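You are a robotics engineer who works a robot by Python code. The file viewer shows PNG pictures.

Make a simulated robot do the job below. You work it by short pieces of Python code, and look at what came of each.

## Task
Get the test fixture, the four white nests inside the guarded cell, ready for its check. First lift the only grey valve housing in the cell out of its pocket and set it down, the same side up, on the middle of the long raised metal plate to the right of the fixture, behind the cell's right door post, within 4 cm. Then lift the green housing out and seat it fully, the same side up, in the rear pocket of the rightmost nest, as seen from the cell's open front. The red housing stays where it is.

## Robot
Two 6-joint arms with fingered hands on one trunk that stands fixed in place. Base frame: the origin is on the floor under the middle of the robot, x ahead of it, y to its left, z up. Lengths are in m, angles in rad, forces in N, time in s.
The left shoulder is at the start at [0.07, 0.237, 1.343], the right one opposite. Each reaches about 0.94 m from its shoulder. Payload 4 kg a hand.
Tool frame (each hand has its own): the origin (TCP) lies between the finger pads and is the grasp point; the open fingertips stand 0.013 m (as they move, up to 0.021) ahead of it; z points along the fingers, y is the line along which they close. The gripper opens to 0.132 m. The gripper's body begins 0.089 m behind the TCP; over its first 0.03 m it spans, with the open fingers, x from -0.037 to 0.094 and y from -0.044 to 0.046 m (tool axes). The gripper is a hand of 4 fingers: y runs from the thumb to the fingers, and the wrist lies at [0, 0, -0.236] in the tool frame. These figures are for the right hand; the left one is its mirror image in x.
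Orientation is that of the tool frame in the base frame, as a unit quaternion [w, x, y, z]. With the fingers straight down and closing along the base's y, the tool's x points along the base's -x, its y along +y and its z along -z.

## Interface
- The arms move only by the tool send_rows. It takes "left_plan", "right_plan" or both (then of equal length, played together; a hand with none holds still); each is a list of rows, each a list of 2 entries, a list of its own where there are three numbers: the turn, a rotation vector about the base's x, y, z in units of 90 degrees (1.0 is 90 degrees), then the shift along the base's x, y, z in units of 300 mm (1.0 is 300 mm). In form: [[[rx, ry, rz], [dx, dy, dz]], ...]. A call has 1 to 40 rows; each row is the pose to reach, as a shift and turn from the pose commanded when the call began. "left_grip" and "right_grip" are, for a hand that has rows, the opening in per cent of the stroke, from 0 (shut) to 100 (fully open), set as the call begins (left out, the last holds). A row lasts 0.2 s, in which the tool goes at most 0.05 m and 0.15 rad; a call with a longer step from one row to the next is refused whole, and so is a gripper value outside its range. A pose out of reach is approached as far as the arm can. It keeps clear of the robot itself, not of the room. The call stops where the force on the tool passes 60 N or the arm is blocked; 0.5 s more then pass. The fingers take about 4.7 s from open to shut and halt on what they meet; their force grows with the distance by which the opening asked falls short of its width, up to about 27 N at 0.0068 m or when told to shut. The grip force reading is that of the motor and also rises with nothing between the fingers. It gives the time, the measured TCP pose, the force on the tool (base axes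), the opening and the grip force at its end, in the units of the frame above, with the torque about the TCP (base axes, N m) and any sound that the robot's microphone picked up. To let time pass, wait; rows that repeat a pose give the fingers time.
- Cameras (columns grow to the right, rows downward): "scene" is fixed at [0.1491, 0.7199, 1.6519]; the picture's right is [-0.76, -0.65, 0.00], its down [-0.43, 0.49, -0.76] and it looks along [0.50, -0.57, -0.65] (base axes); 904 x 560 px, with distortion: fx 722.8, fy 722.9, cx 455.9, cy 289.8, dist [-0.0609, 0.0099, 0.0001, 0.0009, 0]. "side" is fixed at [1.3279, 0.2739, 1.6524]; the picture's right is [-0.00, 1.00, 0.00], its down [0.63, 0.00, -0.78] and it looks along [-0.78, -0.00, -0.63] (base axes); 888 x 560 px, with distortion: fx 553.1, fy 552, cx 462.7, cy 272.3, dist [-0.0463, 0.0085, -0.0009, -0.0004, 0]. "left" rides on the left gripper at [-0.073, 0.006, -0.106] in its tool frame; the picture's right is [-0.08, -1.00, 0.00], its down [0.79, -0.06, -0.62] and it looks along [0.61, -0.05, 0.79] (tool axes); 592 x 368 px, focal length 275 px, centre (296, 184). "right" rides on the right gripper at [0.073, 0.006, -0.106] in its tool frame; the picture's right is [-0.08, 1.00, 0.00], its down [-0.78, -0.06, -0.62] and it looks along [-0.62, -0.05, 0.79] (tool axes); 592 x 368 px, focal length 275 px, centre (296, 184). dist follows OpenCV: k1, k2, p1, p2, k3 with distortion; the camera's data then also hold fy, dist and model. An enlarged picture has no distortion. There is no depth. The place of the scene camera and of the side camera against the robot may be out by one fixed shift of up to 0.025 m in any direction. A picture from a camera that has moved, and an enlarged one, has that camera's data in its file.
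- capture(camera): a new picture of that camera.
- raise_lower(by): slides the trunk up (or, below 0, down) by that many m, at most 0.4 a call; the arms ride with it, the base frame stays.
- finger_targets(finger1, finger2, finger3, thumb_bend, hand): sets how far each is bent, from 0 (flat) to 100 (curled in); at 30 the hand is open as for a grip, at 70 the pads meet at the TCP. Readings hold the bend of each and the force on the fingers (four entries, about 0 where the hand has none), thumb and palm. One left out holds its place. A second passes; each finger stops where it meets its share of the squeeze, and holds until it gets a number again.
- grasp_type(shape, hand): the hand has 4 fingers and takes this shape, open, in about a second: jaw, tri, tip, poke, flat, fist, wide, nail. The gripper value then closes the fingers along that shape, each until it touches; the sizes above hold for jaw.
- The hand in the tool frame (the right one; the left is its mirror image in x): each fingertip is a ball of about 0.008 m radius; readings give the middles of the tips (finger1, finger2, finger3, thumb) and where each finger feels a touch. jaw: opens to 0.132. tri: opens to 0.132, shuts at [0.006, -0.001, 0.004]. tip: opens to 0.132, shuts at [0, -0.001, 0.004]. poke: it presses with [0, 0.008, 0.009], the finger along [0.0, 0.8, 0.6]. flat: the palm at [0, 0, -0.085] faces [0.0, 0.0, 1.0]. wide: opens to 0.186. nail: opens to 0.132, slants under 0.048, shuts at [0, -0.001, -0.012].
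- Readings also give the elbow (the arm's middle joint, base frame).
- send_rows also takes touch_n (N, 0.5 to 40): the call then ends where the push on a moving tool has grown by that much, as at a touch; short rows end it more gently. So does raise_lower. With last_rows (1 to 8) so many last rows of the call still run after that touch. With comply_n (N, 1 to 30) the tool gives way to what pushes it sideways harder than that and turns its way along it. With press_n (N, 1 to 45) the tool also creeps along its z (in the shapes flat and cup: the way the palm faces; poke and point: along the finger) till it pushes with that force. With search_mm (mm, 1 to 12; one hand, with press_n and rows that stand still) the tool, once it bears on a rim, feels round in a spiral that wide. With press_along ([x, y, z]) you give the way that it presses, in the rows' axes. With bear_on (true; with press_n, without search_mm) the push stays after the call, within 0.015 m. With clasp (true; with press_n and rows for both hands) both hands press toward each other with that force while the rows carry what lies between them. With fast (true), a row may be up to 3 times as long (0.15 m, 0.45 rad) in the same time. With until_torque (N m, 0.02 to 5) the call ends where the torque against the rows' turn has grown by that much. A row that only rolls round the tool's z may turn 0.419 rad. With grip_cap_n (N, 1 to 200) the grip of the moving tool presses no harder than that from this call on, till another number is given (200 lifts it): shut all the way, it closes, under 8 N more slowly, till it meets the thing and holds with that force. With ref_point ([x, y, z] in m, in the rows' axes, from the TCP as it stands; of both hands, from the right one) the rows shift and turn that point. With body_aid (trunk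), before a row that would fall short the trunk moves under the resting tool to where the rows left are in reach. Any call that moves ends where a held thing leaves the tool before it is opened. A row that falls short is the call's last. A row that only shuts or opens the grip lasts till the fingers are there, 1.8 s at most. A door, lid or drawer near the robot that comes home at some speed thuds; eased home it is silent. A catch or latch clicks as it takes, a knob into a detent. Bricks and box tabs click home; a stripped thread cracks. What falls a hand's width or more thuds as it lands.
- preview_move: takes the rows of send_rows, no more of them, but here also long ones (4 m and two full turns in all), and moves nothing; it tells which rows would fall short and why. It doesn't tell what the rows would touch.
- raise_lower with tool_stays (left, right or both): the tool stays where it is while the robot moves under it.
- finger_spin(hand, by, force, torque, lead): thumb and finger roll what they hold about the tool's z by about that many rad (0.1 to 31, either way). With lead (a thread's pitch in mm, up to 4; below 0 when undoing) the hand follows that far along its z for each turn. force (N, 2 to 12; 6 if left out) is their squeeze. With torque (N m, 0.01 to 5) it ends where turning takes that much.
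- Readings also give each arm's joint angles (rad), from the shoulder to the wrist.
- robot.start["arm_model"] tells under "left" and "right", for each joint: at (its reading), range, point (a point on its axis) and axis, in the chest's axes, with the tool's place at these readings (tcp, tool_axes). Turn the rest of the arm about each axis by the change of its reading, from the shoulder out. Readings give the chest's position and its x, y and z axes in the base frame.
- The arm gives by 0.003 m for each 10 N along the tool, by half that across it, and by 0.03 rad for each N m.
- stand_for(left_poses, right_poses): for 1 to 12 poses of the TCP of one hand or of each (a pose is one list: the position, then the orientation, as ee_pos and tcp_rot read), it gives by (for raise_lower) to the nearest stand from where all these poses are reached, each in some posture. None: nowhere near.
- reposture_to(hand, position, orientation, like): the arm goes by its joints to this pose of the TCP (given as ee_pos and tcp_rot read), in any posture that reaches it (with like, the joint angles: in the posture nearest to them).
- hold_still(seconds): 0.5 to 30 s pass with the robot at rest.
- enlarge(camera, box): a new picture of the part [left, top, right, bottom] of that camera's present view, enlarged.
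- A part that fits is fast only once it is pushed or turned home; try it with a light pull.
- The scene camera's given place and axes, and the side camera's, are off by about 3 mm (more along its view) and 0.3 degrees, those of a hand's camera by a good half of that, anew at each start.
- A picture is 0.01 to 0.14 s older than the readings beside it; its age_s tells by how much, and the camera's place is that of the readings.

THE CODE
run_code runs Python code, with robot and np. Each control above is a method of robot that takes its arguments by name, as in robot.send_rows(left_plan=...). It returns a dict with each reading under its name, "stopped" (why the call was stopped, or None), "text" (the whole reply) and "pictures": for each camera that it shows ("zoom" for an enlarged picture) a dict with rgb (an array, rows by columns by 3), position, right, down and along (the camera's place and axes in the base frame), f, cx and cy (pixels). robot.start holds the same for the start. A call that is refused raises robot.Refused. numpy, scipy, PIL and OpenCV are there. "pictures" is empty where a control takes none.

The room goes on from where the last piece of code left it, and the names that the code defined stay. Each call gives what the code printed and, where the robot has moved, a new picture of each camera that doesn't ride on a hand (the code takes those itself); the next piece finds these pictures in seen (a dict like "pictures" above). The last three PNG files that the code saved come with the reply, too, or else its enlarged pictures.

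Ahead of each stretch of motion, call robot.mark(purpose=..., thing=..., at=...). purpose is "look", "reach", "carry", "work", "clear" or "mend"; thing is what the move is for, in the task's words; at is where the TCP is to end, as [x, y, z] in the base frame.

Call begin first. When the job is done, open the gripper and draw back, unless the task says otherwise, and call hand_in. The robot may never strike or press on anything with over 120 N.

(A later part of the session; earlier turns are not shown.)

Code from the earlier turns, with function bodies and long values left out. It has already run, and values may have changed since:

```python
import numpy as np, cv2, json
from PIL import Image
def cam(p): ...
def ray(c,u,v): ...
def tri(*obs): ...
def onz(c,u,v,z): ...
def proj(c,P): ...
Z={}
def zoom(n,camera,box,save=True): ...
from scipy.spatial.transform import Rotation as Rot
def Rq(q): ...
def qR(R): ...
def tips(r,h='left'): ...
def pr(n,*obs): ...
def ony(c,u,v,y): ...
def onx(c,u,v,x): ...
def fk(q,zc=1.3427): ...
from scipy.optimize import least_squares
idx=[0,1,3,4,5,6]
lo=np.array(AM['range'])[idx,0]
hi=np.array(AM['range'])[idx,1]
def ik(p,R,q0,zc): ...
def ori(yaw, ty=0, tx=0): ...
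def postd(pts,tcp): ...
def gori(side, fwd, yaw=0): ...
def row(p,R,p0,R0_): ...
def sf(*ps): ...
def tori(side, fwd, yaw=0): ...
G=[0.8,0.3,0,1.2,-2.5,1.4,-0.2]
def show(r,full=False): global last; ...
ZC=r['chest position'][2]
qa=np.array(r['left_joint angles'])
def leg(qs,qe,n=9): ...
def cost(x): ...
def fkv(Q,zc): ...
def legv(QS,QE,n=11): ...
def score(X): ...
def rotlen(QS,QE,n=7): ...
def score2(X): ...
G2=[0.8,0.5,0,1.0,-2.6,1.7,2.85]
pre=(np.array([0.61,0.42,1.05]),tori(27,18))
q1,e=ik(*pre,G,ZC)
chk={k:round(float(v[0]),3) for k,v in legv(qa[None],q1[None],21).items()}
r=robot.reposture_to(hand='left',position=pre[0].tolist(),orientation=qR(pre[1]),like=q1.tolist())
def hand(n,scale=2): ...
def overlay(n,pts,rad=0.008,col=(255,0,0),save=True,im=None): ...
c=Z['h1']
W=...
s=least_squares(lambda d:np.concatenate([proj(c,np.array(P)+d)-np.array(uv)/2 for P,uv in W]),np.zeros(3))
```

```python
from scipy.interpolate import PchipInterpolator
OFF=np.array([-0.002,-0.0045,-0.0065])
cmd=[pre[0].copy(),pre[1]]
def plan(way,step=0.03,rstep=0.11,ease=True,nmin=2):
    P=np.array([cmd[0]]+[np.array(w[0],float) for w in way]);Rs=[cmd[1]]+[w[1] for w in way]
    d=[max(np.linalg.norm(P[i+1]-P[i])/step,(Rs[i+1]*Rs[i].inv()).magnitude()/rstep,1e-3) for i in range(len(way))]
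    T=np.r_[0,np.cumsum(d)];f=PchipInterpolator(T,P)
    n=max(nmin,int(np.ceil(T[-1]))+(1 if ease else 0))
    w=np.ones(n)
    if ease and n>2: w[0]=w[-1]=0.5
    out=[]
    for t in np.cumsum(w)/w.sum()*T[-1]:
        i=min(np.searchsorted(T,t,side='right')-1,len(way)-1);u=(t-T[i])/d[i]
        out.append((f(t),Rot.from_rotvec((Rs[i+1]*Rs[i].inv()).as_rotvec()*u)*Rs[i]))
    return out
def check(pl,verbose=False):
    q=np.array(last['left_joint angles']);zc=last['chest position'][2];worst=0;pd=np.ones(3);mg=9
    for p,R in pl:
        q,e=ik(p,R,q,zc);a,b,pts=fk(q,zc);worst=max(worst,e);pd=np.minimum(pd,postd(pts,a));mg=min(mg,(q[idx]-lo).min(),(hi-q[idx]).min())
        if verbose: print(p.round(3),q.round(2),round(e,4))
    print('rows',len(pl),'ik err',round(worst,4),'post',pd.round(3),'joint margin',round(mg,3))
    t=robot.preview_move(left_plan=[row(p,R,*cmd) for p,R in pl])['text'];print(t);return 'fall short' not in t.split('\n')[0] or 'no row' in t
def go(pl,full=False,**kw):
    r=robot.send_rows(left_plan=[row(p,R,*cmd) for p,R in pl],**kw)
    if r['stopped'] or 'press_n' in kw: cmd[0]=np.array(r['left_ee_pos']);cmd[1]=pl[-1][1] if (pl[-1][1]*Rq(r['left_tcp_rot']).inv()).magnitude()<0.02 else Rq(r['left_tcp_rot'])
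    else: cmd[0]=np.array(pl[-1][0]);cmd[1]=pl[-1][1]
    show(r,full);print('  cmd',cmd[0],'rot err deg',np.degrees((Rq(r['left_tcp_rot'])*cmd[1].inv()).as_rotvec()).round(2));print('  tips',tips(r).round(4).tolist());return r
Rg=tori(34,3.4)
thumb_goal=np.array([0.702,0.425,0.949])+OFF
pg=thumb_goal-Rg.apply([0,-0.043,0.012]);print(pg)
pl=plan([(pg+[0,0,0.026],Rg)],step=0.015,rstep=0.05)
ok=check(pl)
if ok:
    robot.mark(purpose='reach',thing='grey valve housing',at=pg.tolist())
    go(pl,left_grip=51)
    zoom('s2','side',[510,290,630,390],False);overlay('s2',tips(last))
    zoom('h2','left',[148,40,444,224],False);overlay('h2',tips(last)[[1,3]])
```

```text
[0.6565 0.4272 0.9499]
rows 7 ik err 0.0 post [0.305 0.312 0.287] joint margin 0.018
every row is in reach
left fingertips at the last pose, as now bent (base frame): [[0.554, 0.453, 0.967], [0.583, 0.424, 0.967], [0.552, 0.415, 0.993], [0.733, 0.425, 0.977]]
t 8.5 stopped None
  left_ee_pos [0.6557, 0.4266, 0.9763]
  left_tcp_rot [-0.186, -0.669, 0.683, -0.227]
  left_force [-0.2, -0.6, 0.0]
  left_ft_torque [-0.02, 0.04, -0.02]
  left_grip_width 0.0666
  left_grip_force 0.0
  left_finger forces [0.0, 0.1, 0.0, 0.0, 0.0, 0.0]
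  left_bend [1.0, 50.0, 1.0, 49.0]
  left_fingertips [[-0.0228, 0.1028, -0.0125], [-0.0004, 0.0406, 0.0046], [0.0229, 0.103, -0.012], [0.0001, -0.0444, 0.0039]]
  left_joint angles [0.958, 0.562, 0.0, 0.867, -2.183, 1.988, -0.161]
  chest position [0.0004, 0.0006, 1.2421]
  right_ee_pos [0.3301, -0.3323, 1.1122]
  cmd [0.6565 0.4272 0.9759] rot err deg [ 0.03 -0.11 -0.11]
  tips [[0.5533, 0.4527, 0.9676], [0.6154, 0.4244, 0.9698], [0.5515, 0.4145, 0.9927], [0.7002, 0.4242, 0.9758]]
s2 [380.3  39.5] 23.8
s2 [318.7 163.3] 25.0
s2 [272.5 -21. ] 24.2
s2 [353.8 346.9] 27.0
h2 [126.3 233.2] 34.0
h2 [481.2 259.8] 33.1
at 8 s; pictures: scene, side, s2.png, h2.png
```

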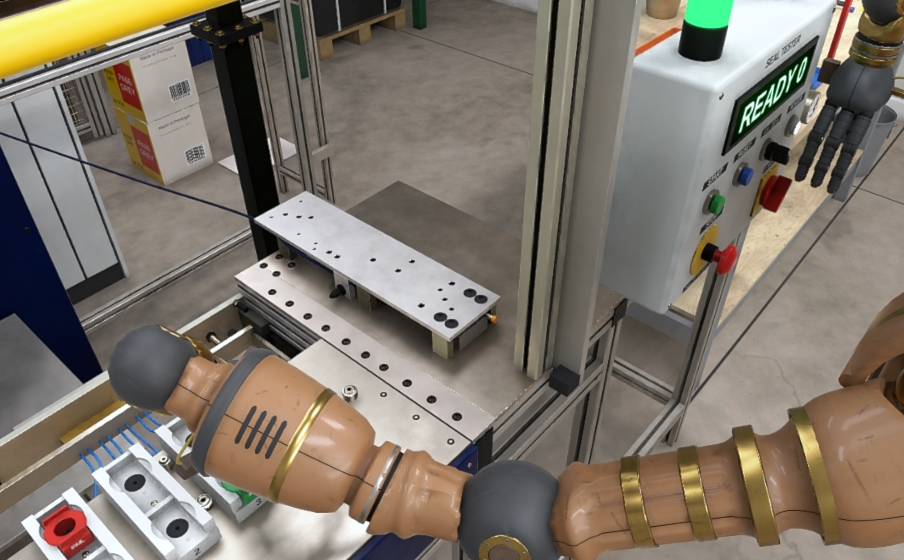

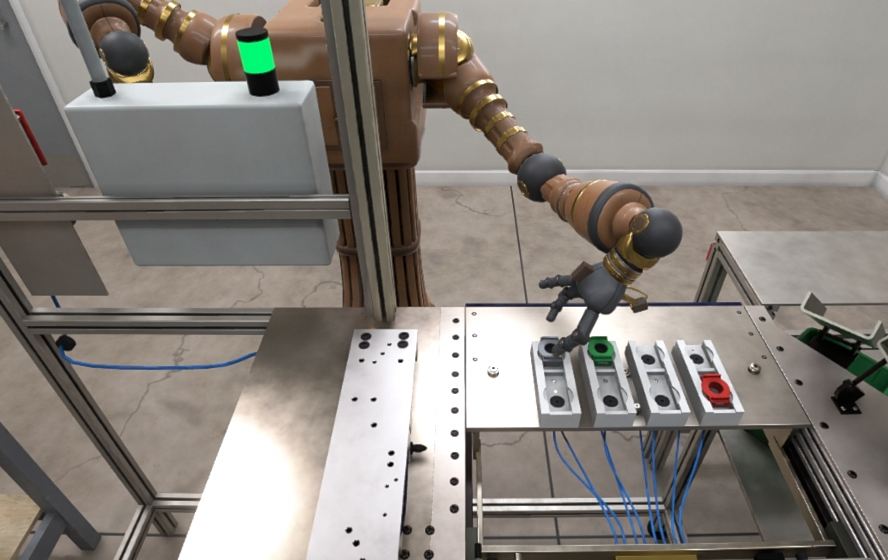

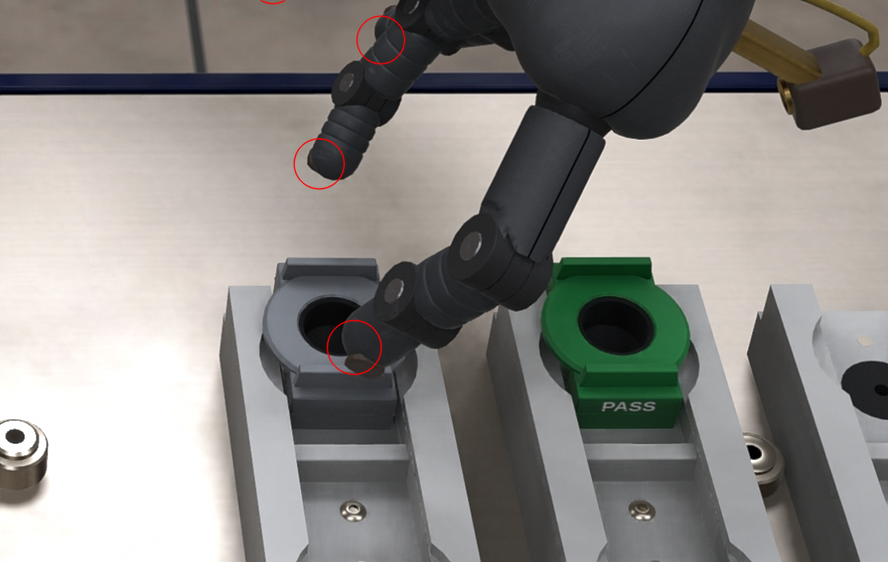

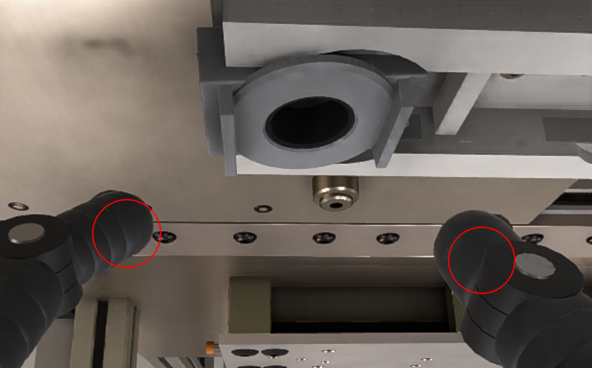

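```python
def zoomup(n,box,k=2,camera='left'):
    p=dict(robot.enlarge(camera=camera,box=box)['pictures']['zoom'])
    h,w=p['rgb'].shape[:2]
    im=cv2.resize(p['rgb'],(w*k,h*k),interpolation=cv2.INTER_CUBIC)
    p['rgb']=(255*(im/255.)**0.7).astype(np.uint8);p['f']*=k;p['cx']*=k;p['cy']*=k;Z[n]=p
    Image.fromarray(p['rgb']).save(n+'.png');return p
zoomup('h2',[130,30,470,240]);overlay('h2',tips(last)[[1,3]])
zoomup('h2b',[230,40,380,135]);print(cam(Z['h2b']))
hand('h2c');
```

```text
h2 [282.5 443.1] 59.2
h2 [900.4 489.6] 57.6
{'position': array([0.647 , 0.5459, 1.0225]), 'right': array([0.9979, 0.0618, 0.0168]), 'down': array([ 0.003 , -0.3076,  0.9515]), 'along': array([ 0.064 , -0.9495, -0.3071]), 'f': 2133.6, 'cx': 522.2, 'cy': 1115.6, 'age_s': 0.042}
at 8 s; pictures: h2.png, h2b.png, h2c.png
```

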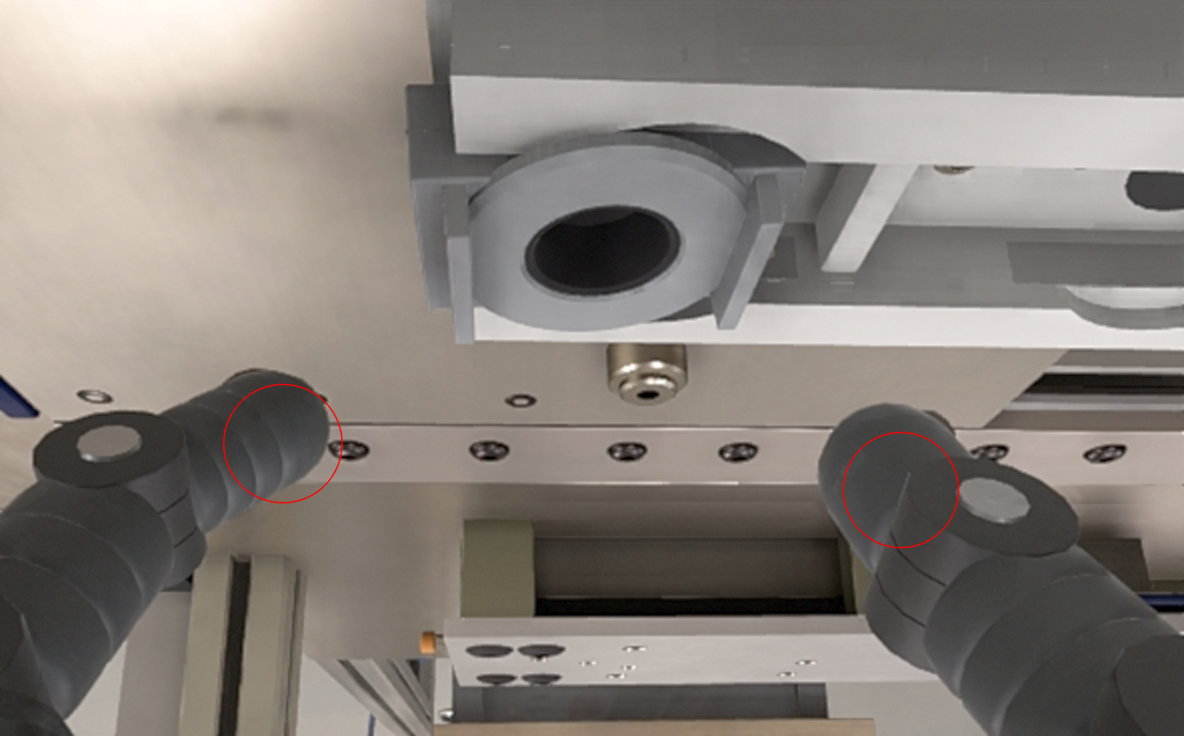

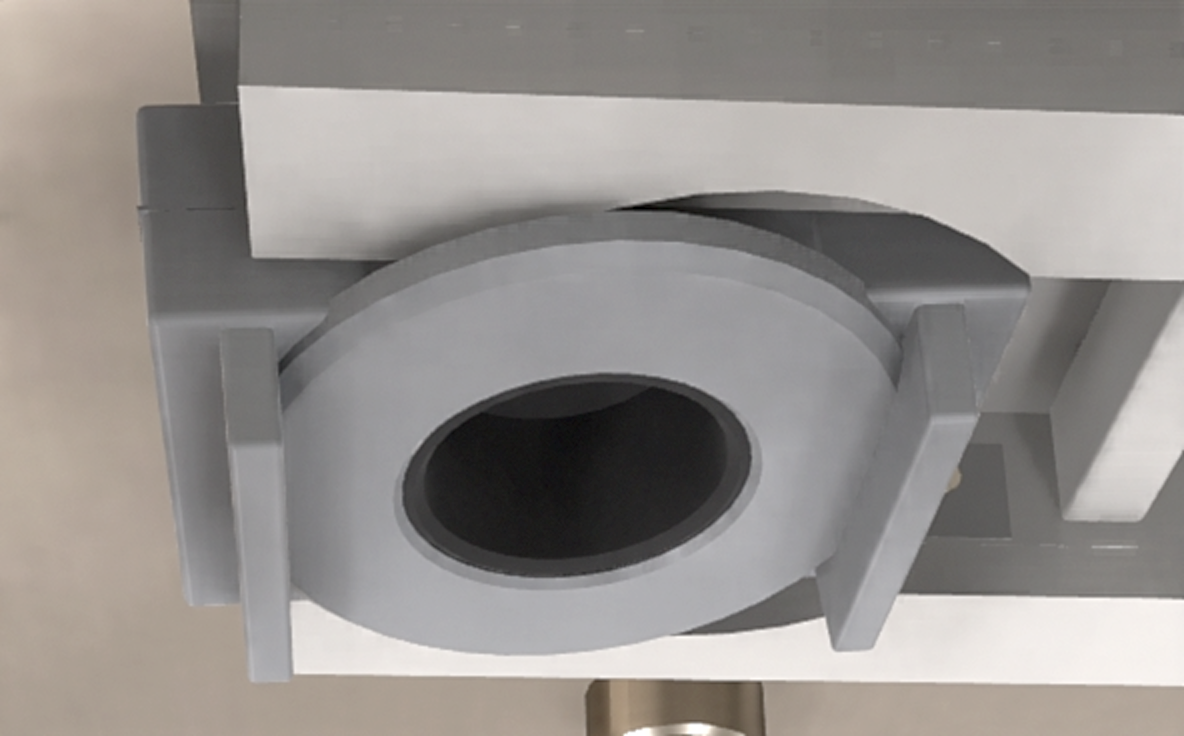

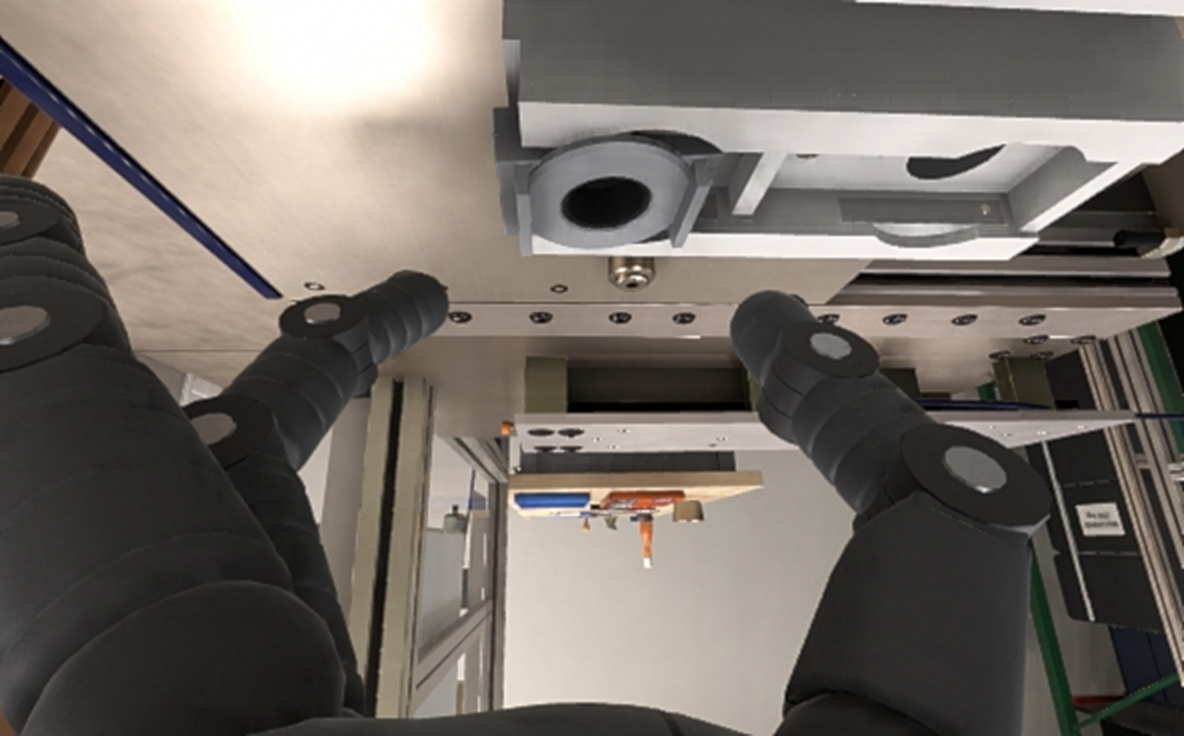

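```python
T=tips(last)
f2=pr('finger',(Z['s2'],336,156),(Z['h2'],276,424));th=pr('thumb',(Z['s2'],373,340),(Z['h2'],884,469))
print(T[1]-f2,T[3]-th);dd=(T[1]-f2+T[3]-th)/2
for n,pa_,pb_,old in [('hole',(231,220),(578,476),[0.6622,0.4252,0.9453]),('front rib -y',(152,112),(250,681),[0.6398,0.4116,0.9528]),('front rib +y',(294,112),(229,446),[0.6405,0.4397,0.9535]),('rear rib -y',(172,293),(873,649),[0.685,0.4106,0.9492]),('rear rib +y',(318,292),(977,415),[0.6854,0.4388,0.9498]),('nest front +y',(369,155),(240,85),[0.6414,0.456,0.942])]:
    P=pr(n,(Z['z6'],*pa_),(Z['h2b'],*pb_));print('   robot frame',P+dd,'offset',P+dd-old)
```

```text
finger                             [0.6149 0.4301 0.9706] 0.0014
thumb                              [0.6961 0.4303 0.975 ] 0.0004
[ 0.0005 -0.0057 -0.0009] [ 0.0041 -0.0061  0.0009]
hole                               [0.6592 0.4278 0.941 ] 0.0002
   robot frame [0.6615 0.422  0.941 ] offset [-0.0007 -0.0032 -0.0043]
front rib -y                       [0.6373 0.4139 0.9487] 0.0005
   robot frame [0.6396 0.4081 0.9487] offset [-0.0002 -0.0035 -0.0041]
front rib +y                       [0.6379 0.4423 0.9496] 0.0003
   robot frame [0.6402 0.4364 0.9496] offset [-0.0003 -0.0033 -0.0039]
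rear rib -y                        [0.6816 0.4132 0.9445] 0.0
   robot frame [0.6839 0.4073 0.9445] offset [-0.0011 -0.0033 -0.0047]
rear rib +y                        [0.6817 0.4414 0.9452] 0.0002
   robot frame [0.684  0.4355 0.9452] offset [-0.0014 -0.0033 -0.0046]
nest front +y                      [0.6395 0.4583 0.9393] 0.0
   robot frame [0.6418 0.4524 0.9393] offset [ 0.0004 -0.0036 -0.0027]
at 8 s; pictures: none, as the robot has not moved
```

```python
OFF=np.array([-0.001,-0.0034,-0.0045])
pg=cmd[0]+[0.0016,-0.0025,-0.031]
robot.mark(purpose='reach',thing='grey valve housing',at=pg.tolist())
r=go(plan([(pg,Rg)],step=0.006),touch_n=4)
zoom('s3','side',[510,300,610,390]);zoomup('h3',[170,60,430,220]);
```

```text
t 10.3 stopped None
  left_ee_pos [0.6584, 0.4238, 0.9461]
  left_tcp_rot [-0.186, -0.67, 0.682, -0.227]
  left_force [-0.1, -0.2, 0.0]
  left_ft_torque [0.02, 0.05, 0.0]
  left_grip_width 0.0666
  left_grip_force 0.1
  left_finger forces [0.0, 0.0, 0.0, 0.0, 0.0, 0.0]
  left_bend [1.0, 50.0, 1.0, 49.0]
  left_fingertips [[-0.0228, 0.1028, -0.0125], [-0.0004, 0.0406, 0.0046], [0.0229, 0.103, -0.012], [0.0006, -0.0432, 0.0043]]
  left_joint angles [0.932, 0.55, 0.0, 0.827, -2.201, 1.936, -0.201]
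  chest position [0.0003, 0.0006, 1.2421]
  right_ee_pos [0.33, -0.3323, 1.1123]
  cmd [0.6581 0.4247 0.9449] rot err deg [ 0.03 -0.06  0.04]
  tips [[0.5559, 0.4496, 0.9375], [0.6181, 0.4215, 0.9396], [0.5542, 0.4114, 0.9626], [0.7017, 0.4209, 0.9455]]
at 10 s; pictures: scene, side, s3.png, h3.png
```

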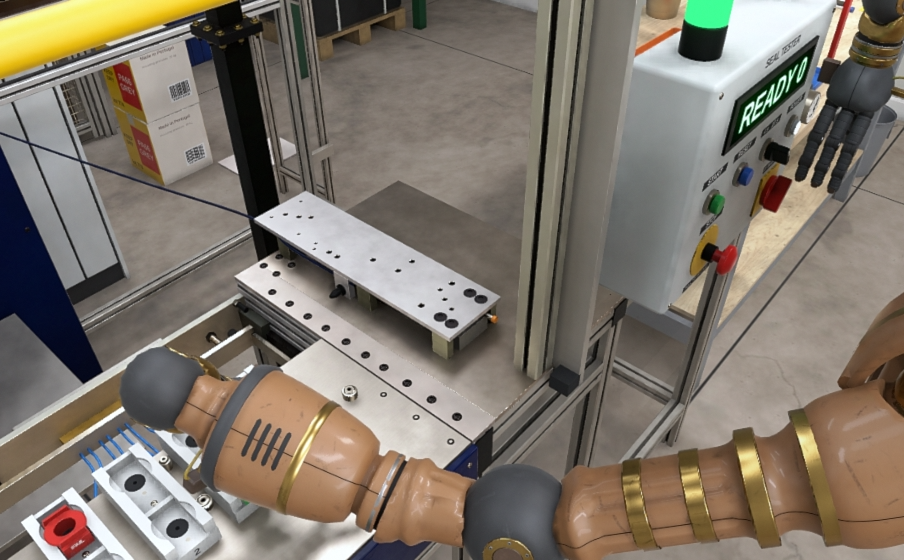

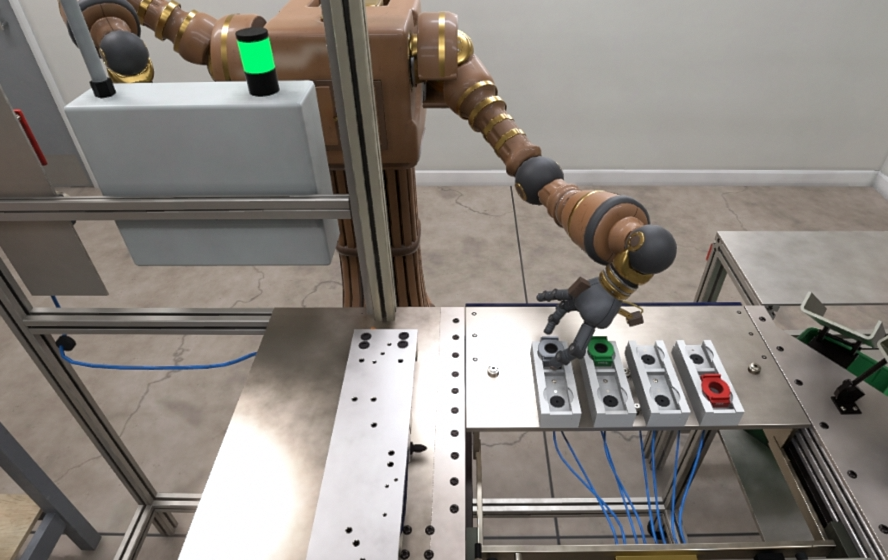

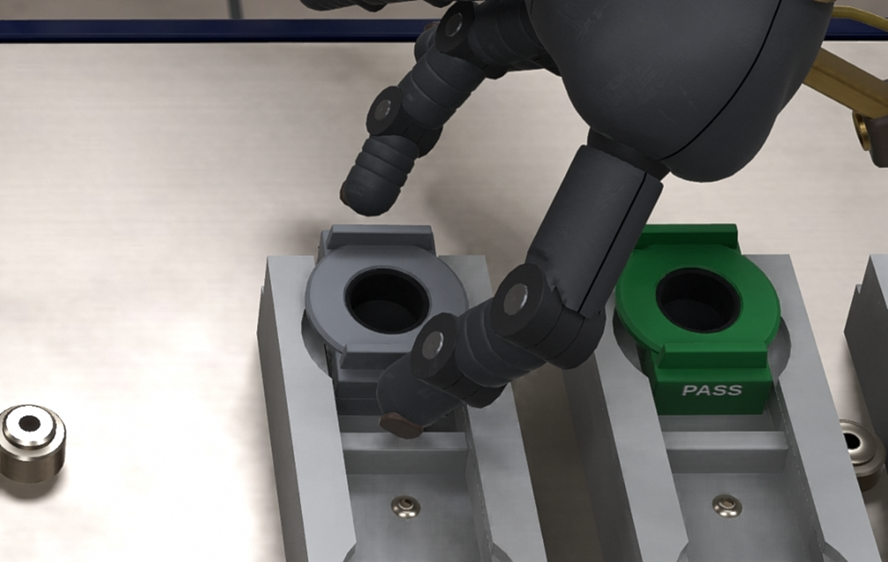

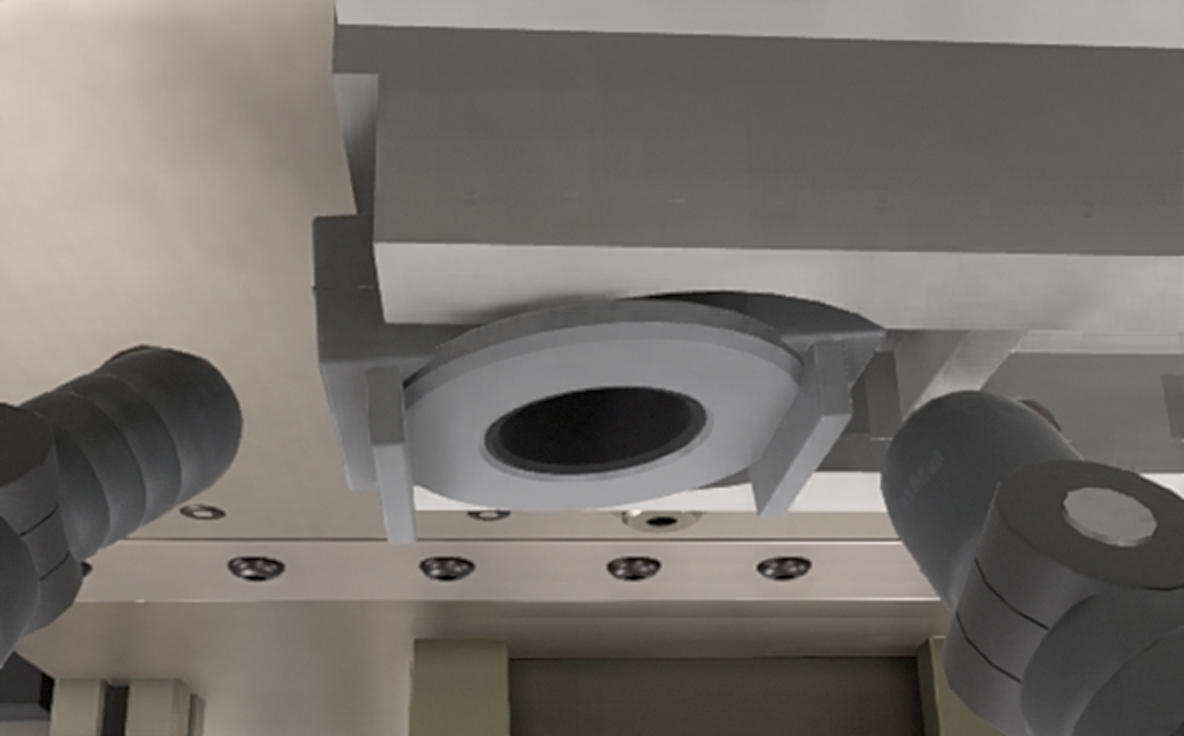

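```python
pg=cmd[0]+[0,0.0003,-0.0012]
r=go([(pg,Rg)]*6,left_grip=25,grip_cap_n=10,full=False)
print(r['text'][:1200])
zoom('s4','side',[510,300,610,390]);zoomup('h4',[170,60,430,220]);
```

```text
t 11.9 stopped None
  left_ee_pos [0.658, 0.4253, 0.9442]
  left_tcp_rot [-0.186, -0.669, 0.683, -0.226]
  left_force [0.2, 0.0, 0.2]
  left_ft_torque [-0.02, 0.02, -0.02]
  left_grip_width 0.0458
  left_grip_force 9.7
  left_finger forces [0.0, 9.4, 0.0, 0.0, 9.4, 0.0]
  left_bend [20.0, 57.0, 20.0, 56.0]
  left_fingertips [[-0.023, 0.0852, 0.0001], [-0.0003, 0.0305, 0.0047], [0.0232, 0.0855, -0.0003], [-0.0001, -0.033, 0.0028]]
  left_joint angles [0.932, 0.548, 0.0, 0.826, -2.203, 1.934, -0.204]
  chest position [0.0004, 0.0006, 1.2421]
  right_ee_pos [0.3301, -0.3323, 1.1123]
  cmd [0.6581 0.425  0.9437] rot err deg [ 0.11 -0.03 -0.13]
  tips [[0.5738, 0.4445, 0.9262], [0.6278, 0.423, 0.9383], [0.5718, 0.4064, 0.9522], [0.6911, 0.4237, 0.9438]]
time: 11.9
left_ee_pos: [0.658, 0.4253, 0.9442]
left_tcp_rot: [-0.186, -0.669, 0.683, -0.226]
left_force: [0.2, 0.0, 0.2]
left_mean force: [0.23, -0.01, 0.04]
left_ft_torque: [-0.02, 0.02, -0.02]
left_grip_width: 0.0458
left_grip_force: 9.7
left_shape: tip
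left_bend: [20.0, 57.0, 20.0, 56.0]
left_finger forces: [0.0, 9.4, 0.0, 0.0, 9.4, 0.0]
left_fingertips: [[-0.023, 0.0852, 0.0001], [-0.0003, 0.0305, 0.0047], [0.0232, 0.0855, -0.0003], [-0.0001, -0.033, 0.0028]]
left_touch: [-, [0.0004, 0.0256, 0.0054], -, [0.0002, -0.0265, 0.0036]]
left_joint angles: [0.932, 0.548, 0.0, 0.826, -2.203, 1.934, -0.204]
left_elbow: [0.3337, 0.4233, 1.0871]
right_ee_pos: [0.3301, -0.3323, 1.1123]
right_tcp_rot: [-0.001, -0.001, 1.0, 0.0]
right_force: [0.1, -0.7, -0.5]
right_mean force: [0.05, -0.09, 0.19]
right_ft_torque: [-0.05, 0.0, -0.02]
right_grip_width: 0.132
right_grip_force: 0.1
right_shape: jaw
right_bend: [30.0, 30.0, 30.0, 30.0]
right_finger forces: [0.0, 0.0, 0.1, 0.0, 0.0, 0.0]
right_fingertips: [[0.0229, 0.0734, 0.0046], [-0.0002, 0.0742, 0.0052], [-0.0229, 0.0744, 0.004], [0.0003, -0.0752, 0.0042]]
right_joint angles: [0.148, 2.173, 0.0, 2.449, -1.045, 1.229, 2.307]
right_elbow: [0.070
at 12 s; pictures: scene, side, s4.png, h4.png
```

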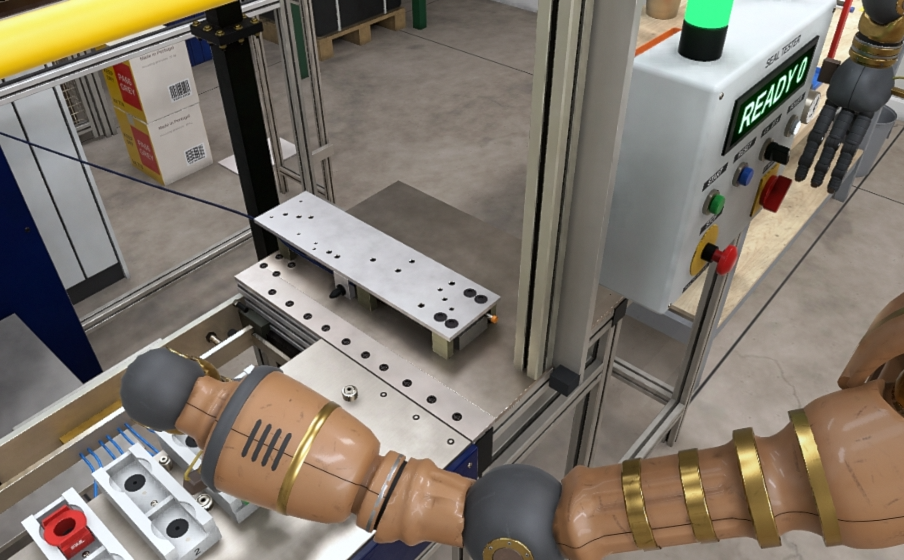

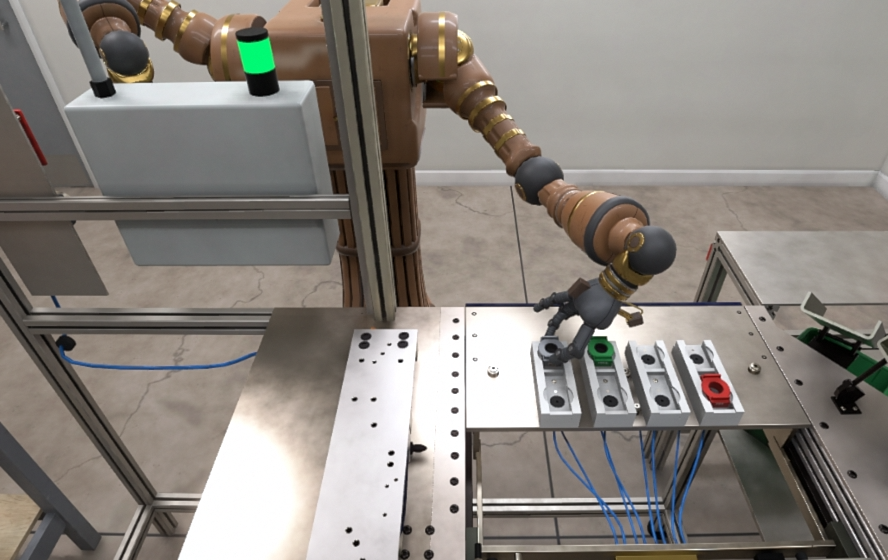

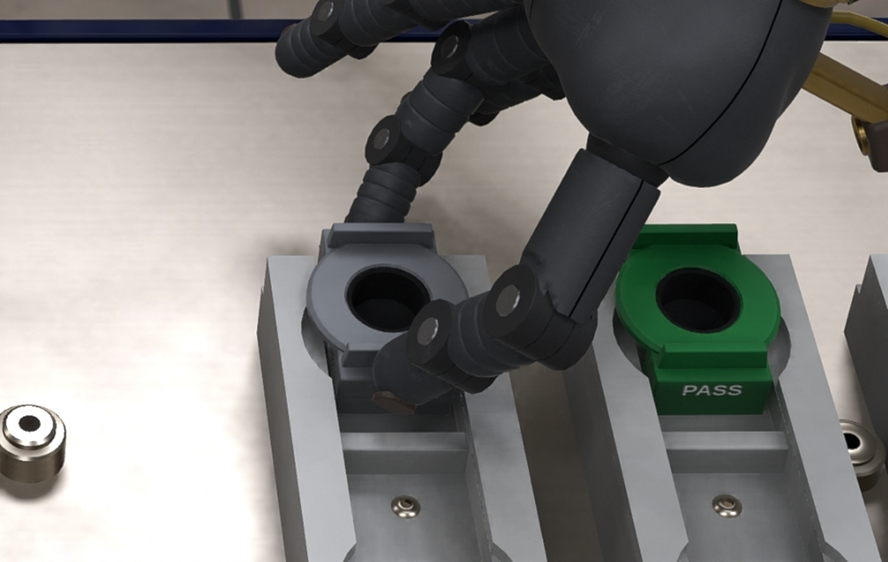

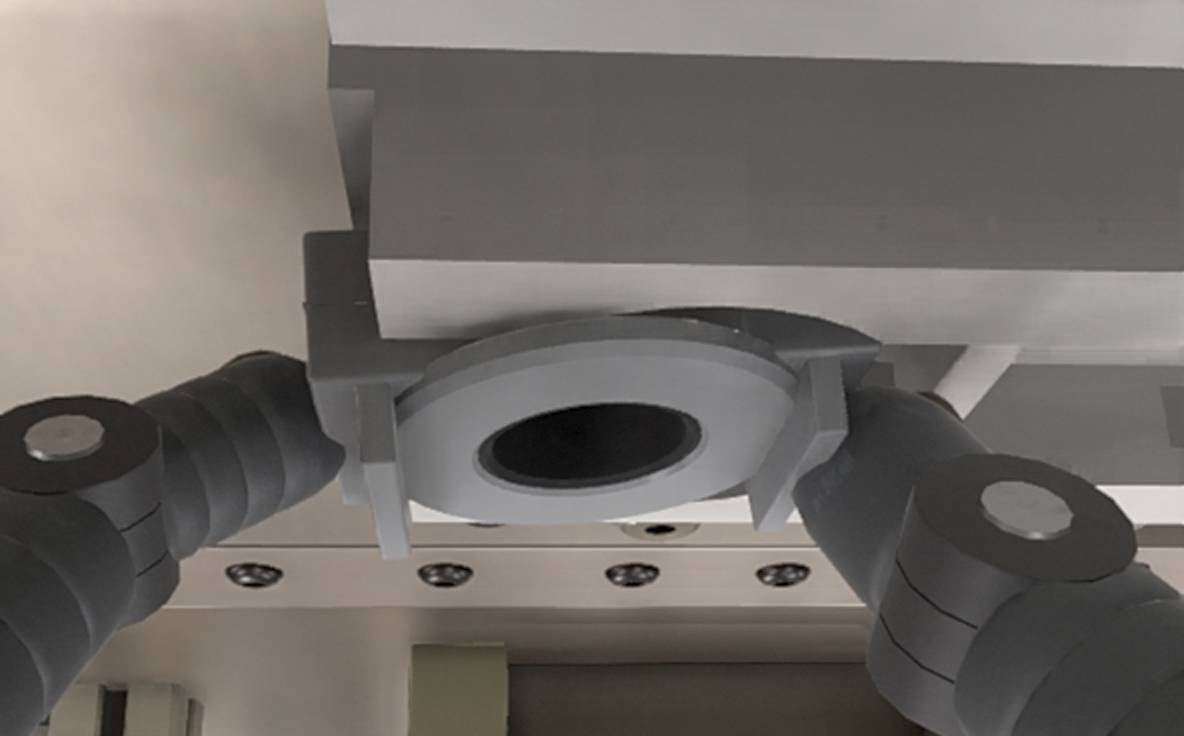

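```python
r=robot.finger_targets(finger1=0,finger3=0,hand='left');show(r);print(tips(r),r.get('left_touch'))
zoomup('h5',[170,60,430,220]);
```

```text
t 12.8 stopped None
  left_ee_pos [0.658, 0.4253, 0.9443]
  left_tcp_rot [-0.186, -0.669, 0.683, -0.226]
  left_force [0.4, -0.2, 0.0]
  left_ft_torque [-0.02, 0.04, 0.0]
  left_grip_width 0.1178
  left_grip_force 9.2
  left_finger forces [0.1, 9.4, 0.0, 0.0, 9.5, 0.0]
  left_bend [7.0, 57.0, 7.0, 56.0]
  left_fingertips [[-0.0235, 0.0972, -0.0081], [-0.0003, 0.0305, 0.0047], [0.023, 0.0972, -0.0076], [-0.0001, -0.033, 0.0028]]
  left_joint angles [0.932, 0.548, 0.0, 0.826, -2.203, 1.934, -0.204]
  chest position [0.0004, 0.0006, 1.2421]
  right_ee_pos [0.3301, -0.3323, 1.1122]
[[0.5614 0.4496 0.9321]
 [0.6278 0.423  0.9384]
 [0.5598 0.4107 0.9576]
 [0.6911 0.4237 0.9439]] [None, [0.0004, 0.0242, 0.0057], None, [-0.0004, -0.027, 0.0043]]
at 13 s; pictures: scene, side, h5.png
```

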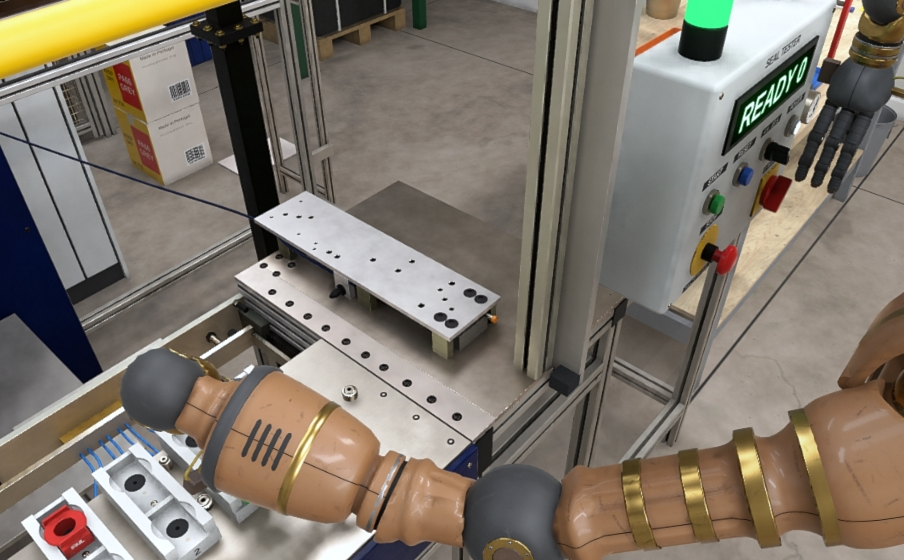

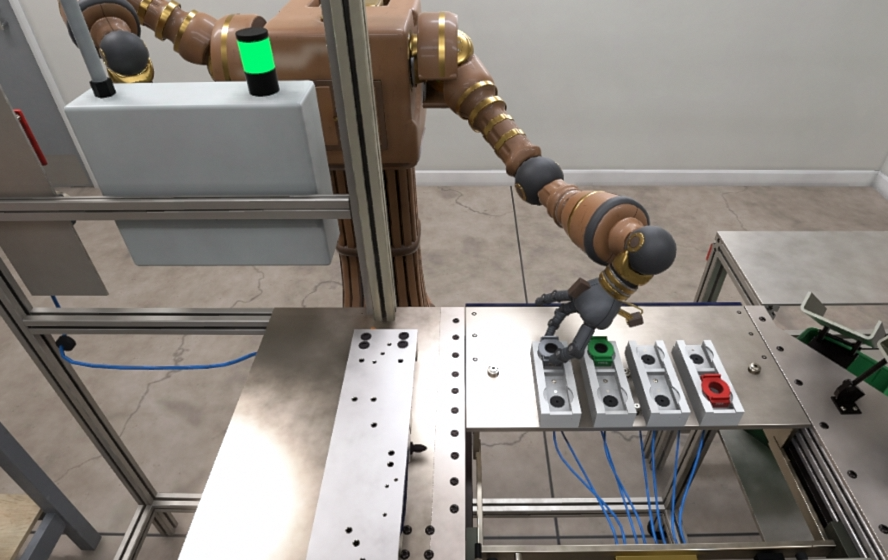

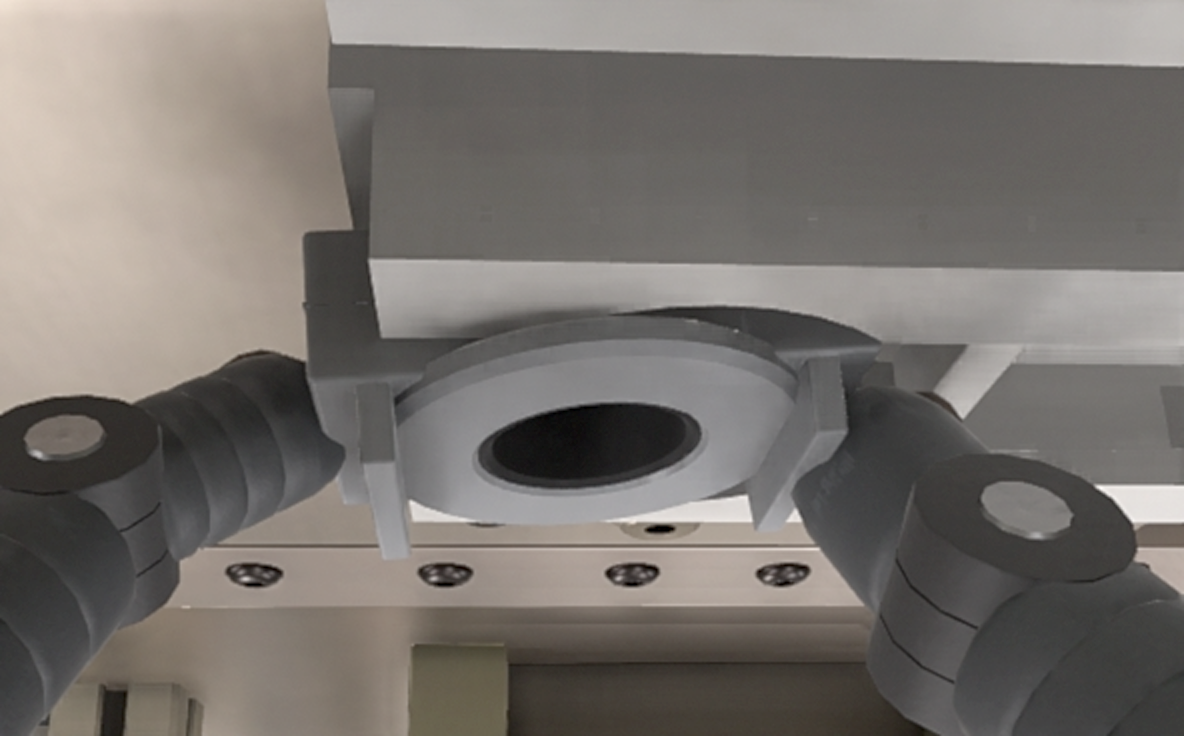

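```python
Hc=Rg.inv().apply(np.array([0.6603,0.4220,0.9408])-np.array(last['left_ee_pos']))  # top centre of housing in tool frame
plate=np.array([0.8395,0.1322,0.954])+OFF
Rp=tori(34,5.2,27)
pp=plate+[0,0.004,0.0187]-Rp.apply(Hc);print(pp,Hc)
for yaw in (20,25,30,35):
    R_=tori(34,5.2,yaw);q,e=ik(pp,R_,G,ZC);a,b,pts=fk(q,ZC);print(yaw,round(e,4),q.round(2),postd(pts,a))
robot.mark(purpose='carry',thing='grey valve housing',at=pp.tolist())
pl=plan([(cmd[0]+[0,0,0.028],tori(34,5.2))],step=0.007)
r=go(pl);print(r.get('left_touch'))
zoom('s5','side',[510,300,610,390]);zoomup('h6',[170,60,430,220]);
```

```text
[0.8349 0.1346 0.9716] [ 0.0007 -0.0021  0.0049]
20 0.0039 [ 1.38  0.02  0.    0.18 -2.59  1.3   0.22] [0.1098 0.1056 0.2437]
25 0.0 [ 1.25  0.02  0.    0.42 -2.62  1.36  0.37] [0.1097 0.1028 0.2366]
30 0.0 [ 1.17  0.01  0.    0.59 -2.67  1.39  0.49] [0.1097 0.099  0.2251]
35 0.0 [ 1.12 -0.01  0.    0.7  -2.71  1.4   0.6 ] [0.1091 0.0938 0.2138]
t 14.5 stopped None
  left_ee_pos [0.6608, 0.4246, 0.9717]
  left_tcp_rot [-0.178, -0.666, 0.686, -0.235]
  left_force [-0.5, -0.9, -0.2]
  left_ft_torque [-0.01, 0.01, -0.02]
  left_grip_width 0.12
  left_grip_force 9.9
  left_finger forces [0.0, 9.5, 0.0, 0.1, 9.5, 0.1]
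  left_bend [5.0, 57.0, 5.0, 56.0]
  left_fingertips [[-0.0237, 0.0998, -0.0101], [-0.0003, 0.0305, 0.0047], [0.0226, 0.099, -0.0102], [-0.0001, -0.033, 0.0028]]
  left_joint angles [0.942, 0.564, 0.0, 0.881, -2.171, 1.96, -0.168]
  chest position [0.0005, 0.0006, 1.2421]
  right_ee_pos [0.3301, -0.3324, 1.1122]
  cmd [0.6581 0.425  0.9717] rot err deg [ 0.04  0.31 -0.2 ]
  tips [[0.5619, 0.4502, 0.9583], [0.6307, 0.4223, 0.965], [0.5603, 0.4119, 0.9843], [0.6939, 0.423, 0.9721]]
[None, [-0.0004, 0.0248, 0.006], None, [0.0002, -0.0273, 0.0033]]
at 14 s; pictures: scene, side, s5.png, h6.png
```

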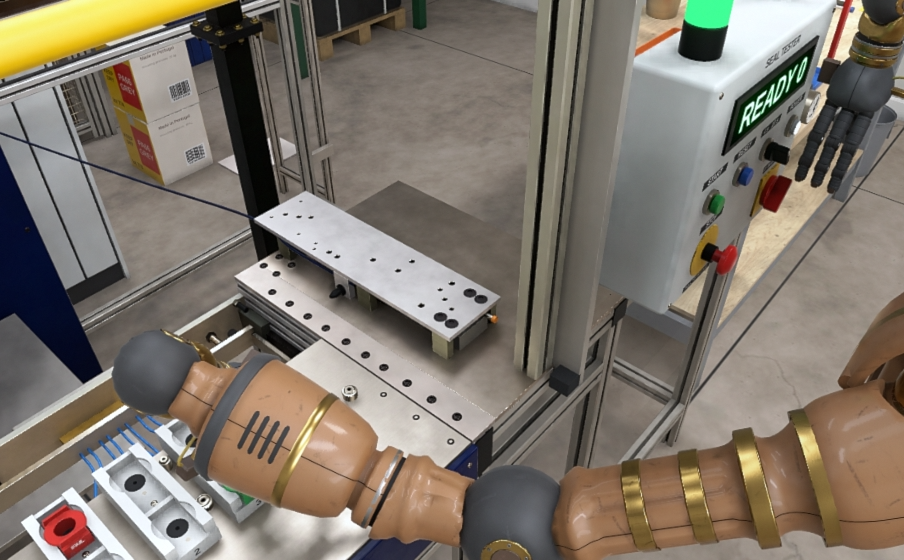

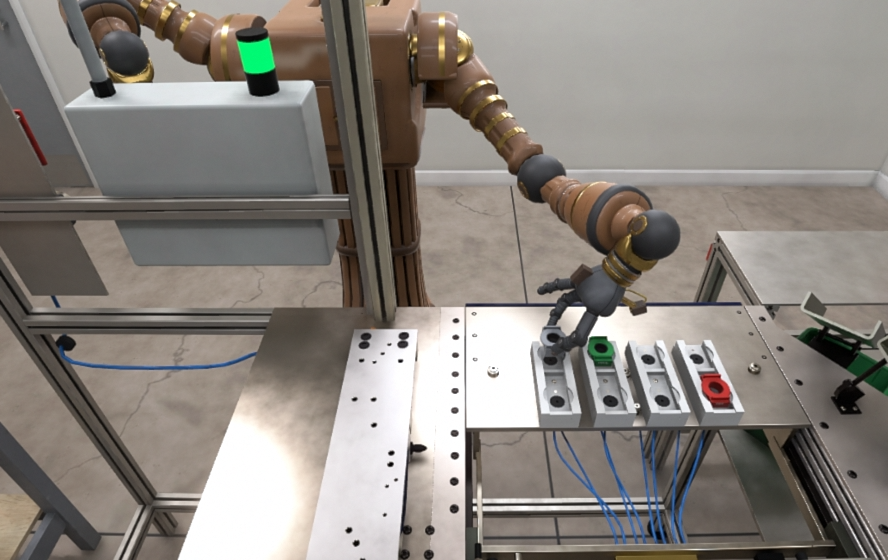

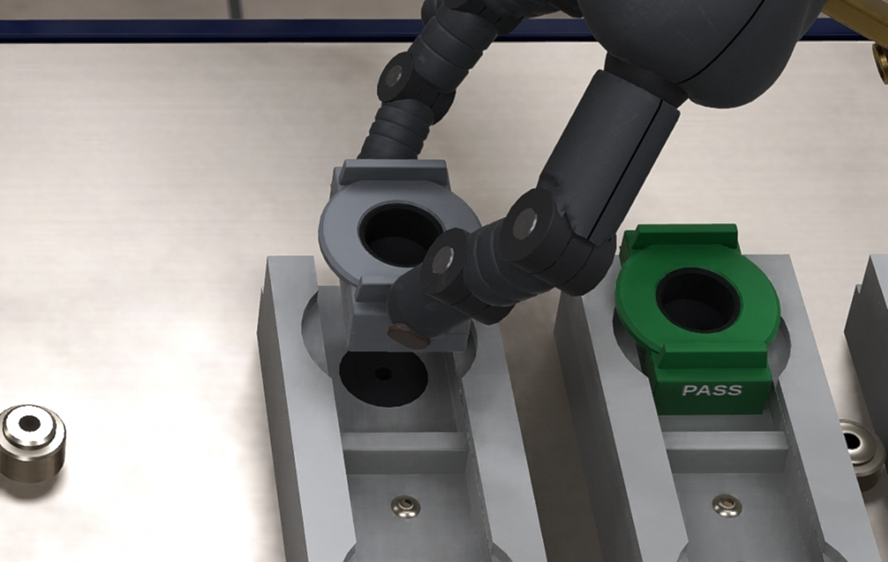

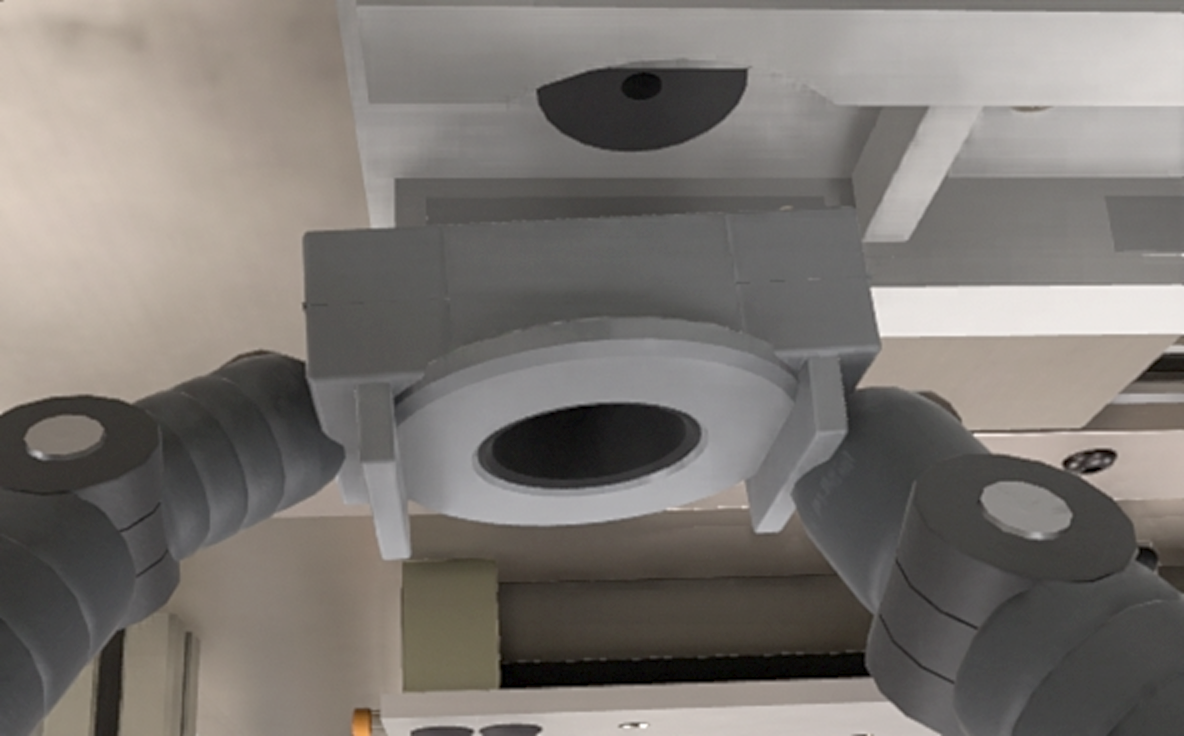

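```python
Rp=tori(34,4.4,31)
pp=plate+[-0.002,0.003,0.019]-Rp.apply(Hc);print(pp)
pl=plan([([0.69,0.37,1.005],tori(34,5,10)),([0.80,0.185,1.012],tori(34,4.5,29)),(pp+[0,0,0.018],Rp)],step=0.026)
if check(pl):
    robot.mark(purpose='carry',thing='grey valve housing',at=pp.tolist())
    r=go(pl);print(r.get('left_touch'))
    zoom('s6','side',[310,350,470,480]);zoom('c6','scene',[290,170,470,300]);zoomup('h7',[130,30,470,240]);
```

```text
[0.8328 0.1334 0.972 ]
rows 15 ik err 0.0 post [0.109 0.098 0.223] joint margin 0.052
every row is in reach
left fingertips at the last pose, as now bent (base frame): [[0.736, 0.104, 0.978], [0.809, 0.116, 0.984], [0.754, 0.07, 1.003], [0.862, 0.149, 0.99]]
t 18.3 stopped None
  left_ee_pos [0.8329, 0.1315, 0.9898]
  left_tcp_rot [0.111, 0.824, -0.484, 0.273]
  left_force [-0.2, 0.4, 0.6]
  left_ft_torque [-0.03, 0.0, 0.01]
  left_grip_width 0.12
  left_grip_force 10.3
  left_finger forces [0.0, 9.4, 0.0, 0.0, 9.4, 0.0]
  left_bend [5.0, 57.0, 5.0, 56.0]
  left_fingertips [[-0.0237, 0.0998, -0.0101], [-0.0003, 0.0305, 0.0047], [0.0226, 0.099, -0.0102], [-0.0001, -0.033, 0.0028]]
  left_joint angles [1.173, 0.0, 0.0, 0.644, -2.676, 1.438, 0.538]
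  chest position [0.0003, -0.0013, 1.2422]
  right_ee_pos [0.3313, -0.333, 1.1111]
  cmd [0.8328 0.1334 0.99  ] rot err deg [ 0.14 -0.23 -0.43]
  tips [[0.7347, 0.1029, 0.9768], [0.8082, 0.1142, 0.9833], [0.7531, 0.0692, 1.0028], [0.8621, 0.147, 0.9901]]
[None, [0.0005, 0.0247, 0.006], None, [0.0001, -0.0273, 0.0027]]
at 18 s; pictures: scene, side, s6.png, c6.png, h7.png
```

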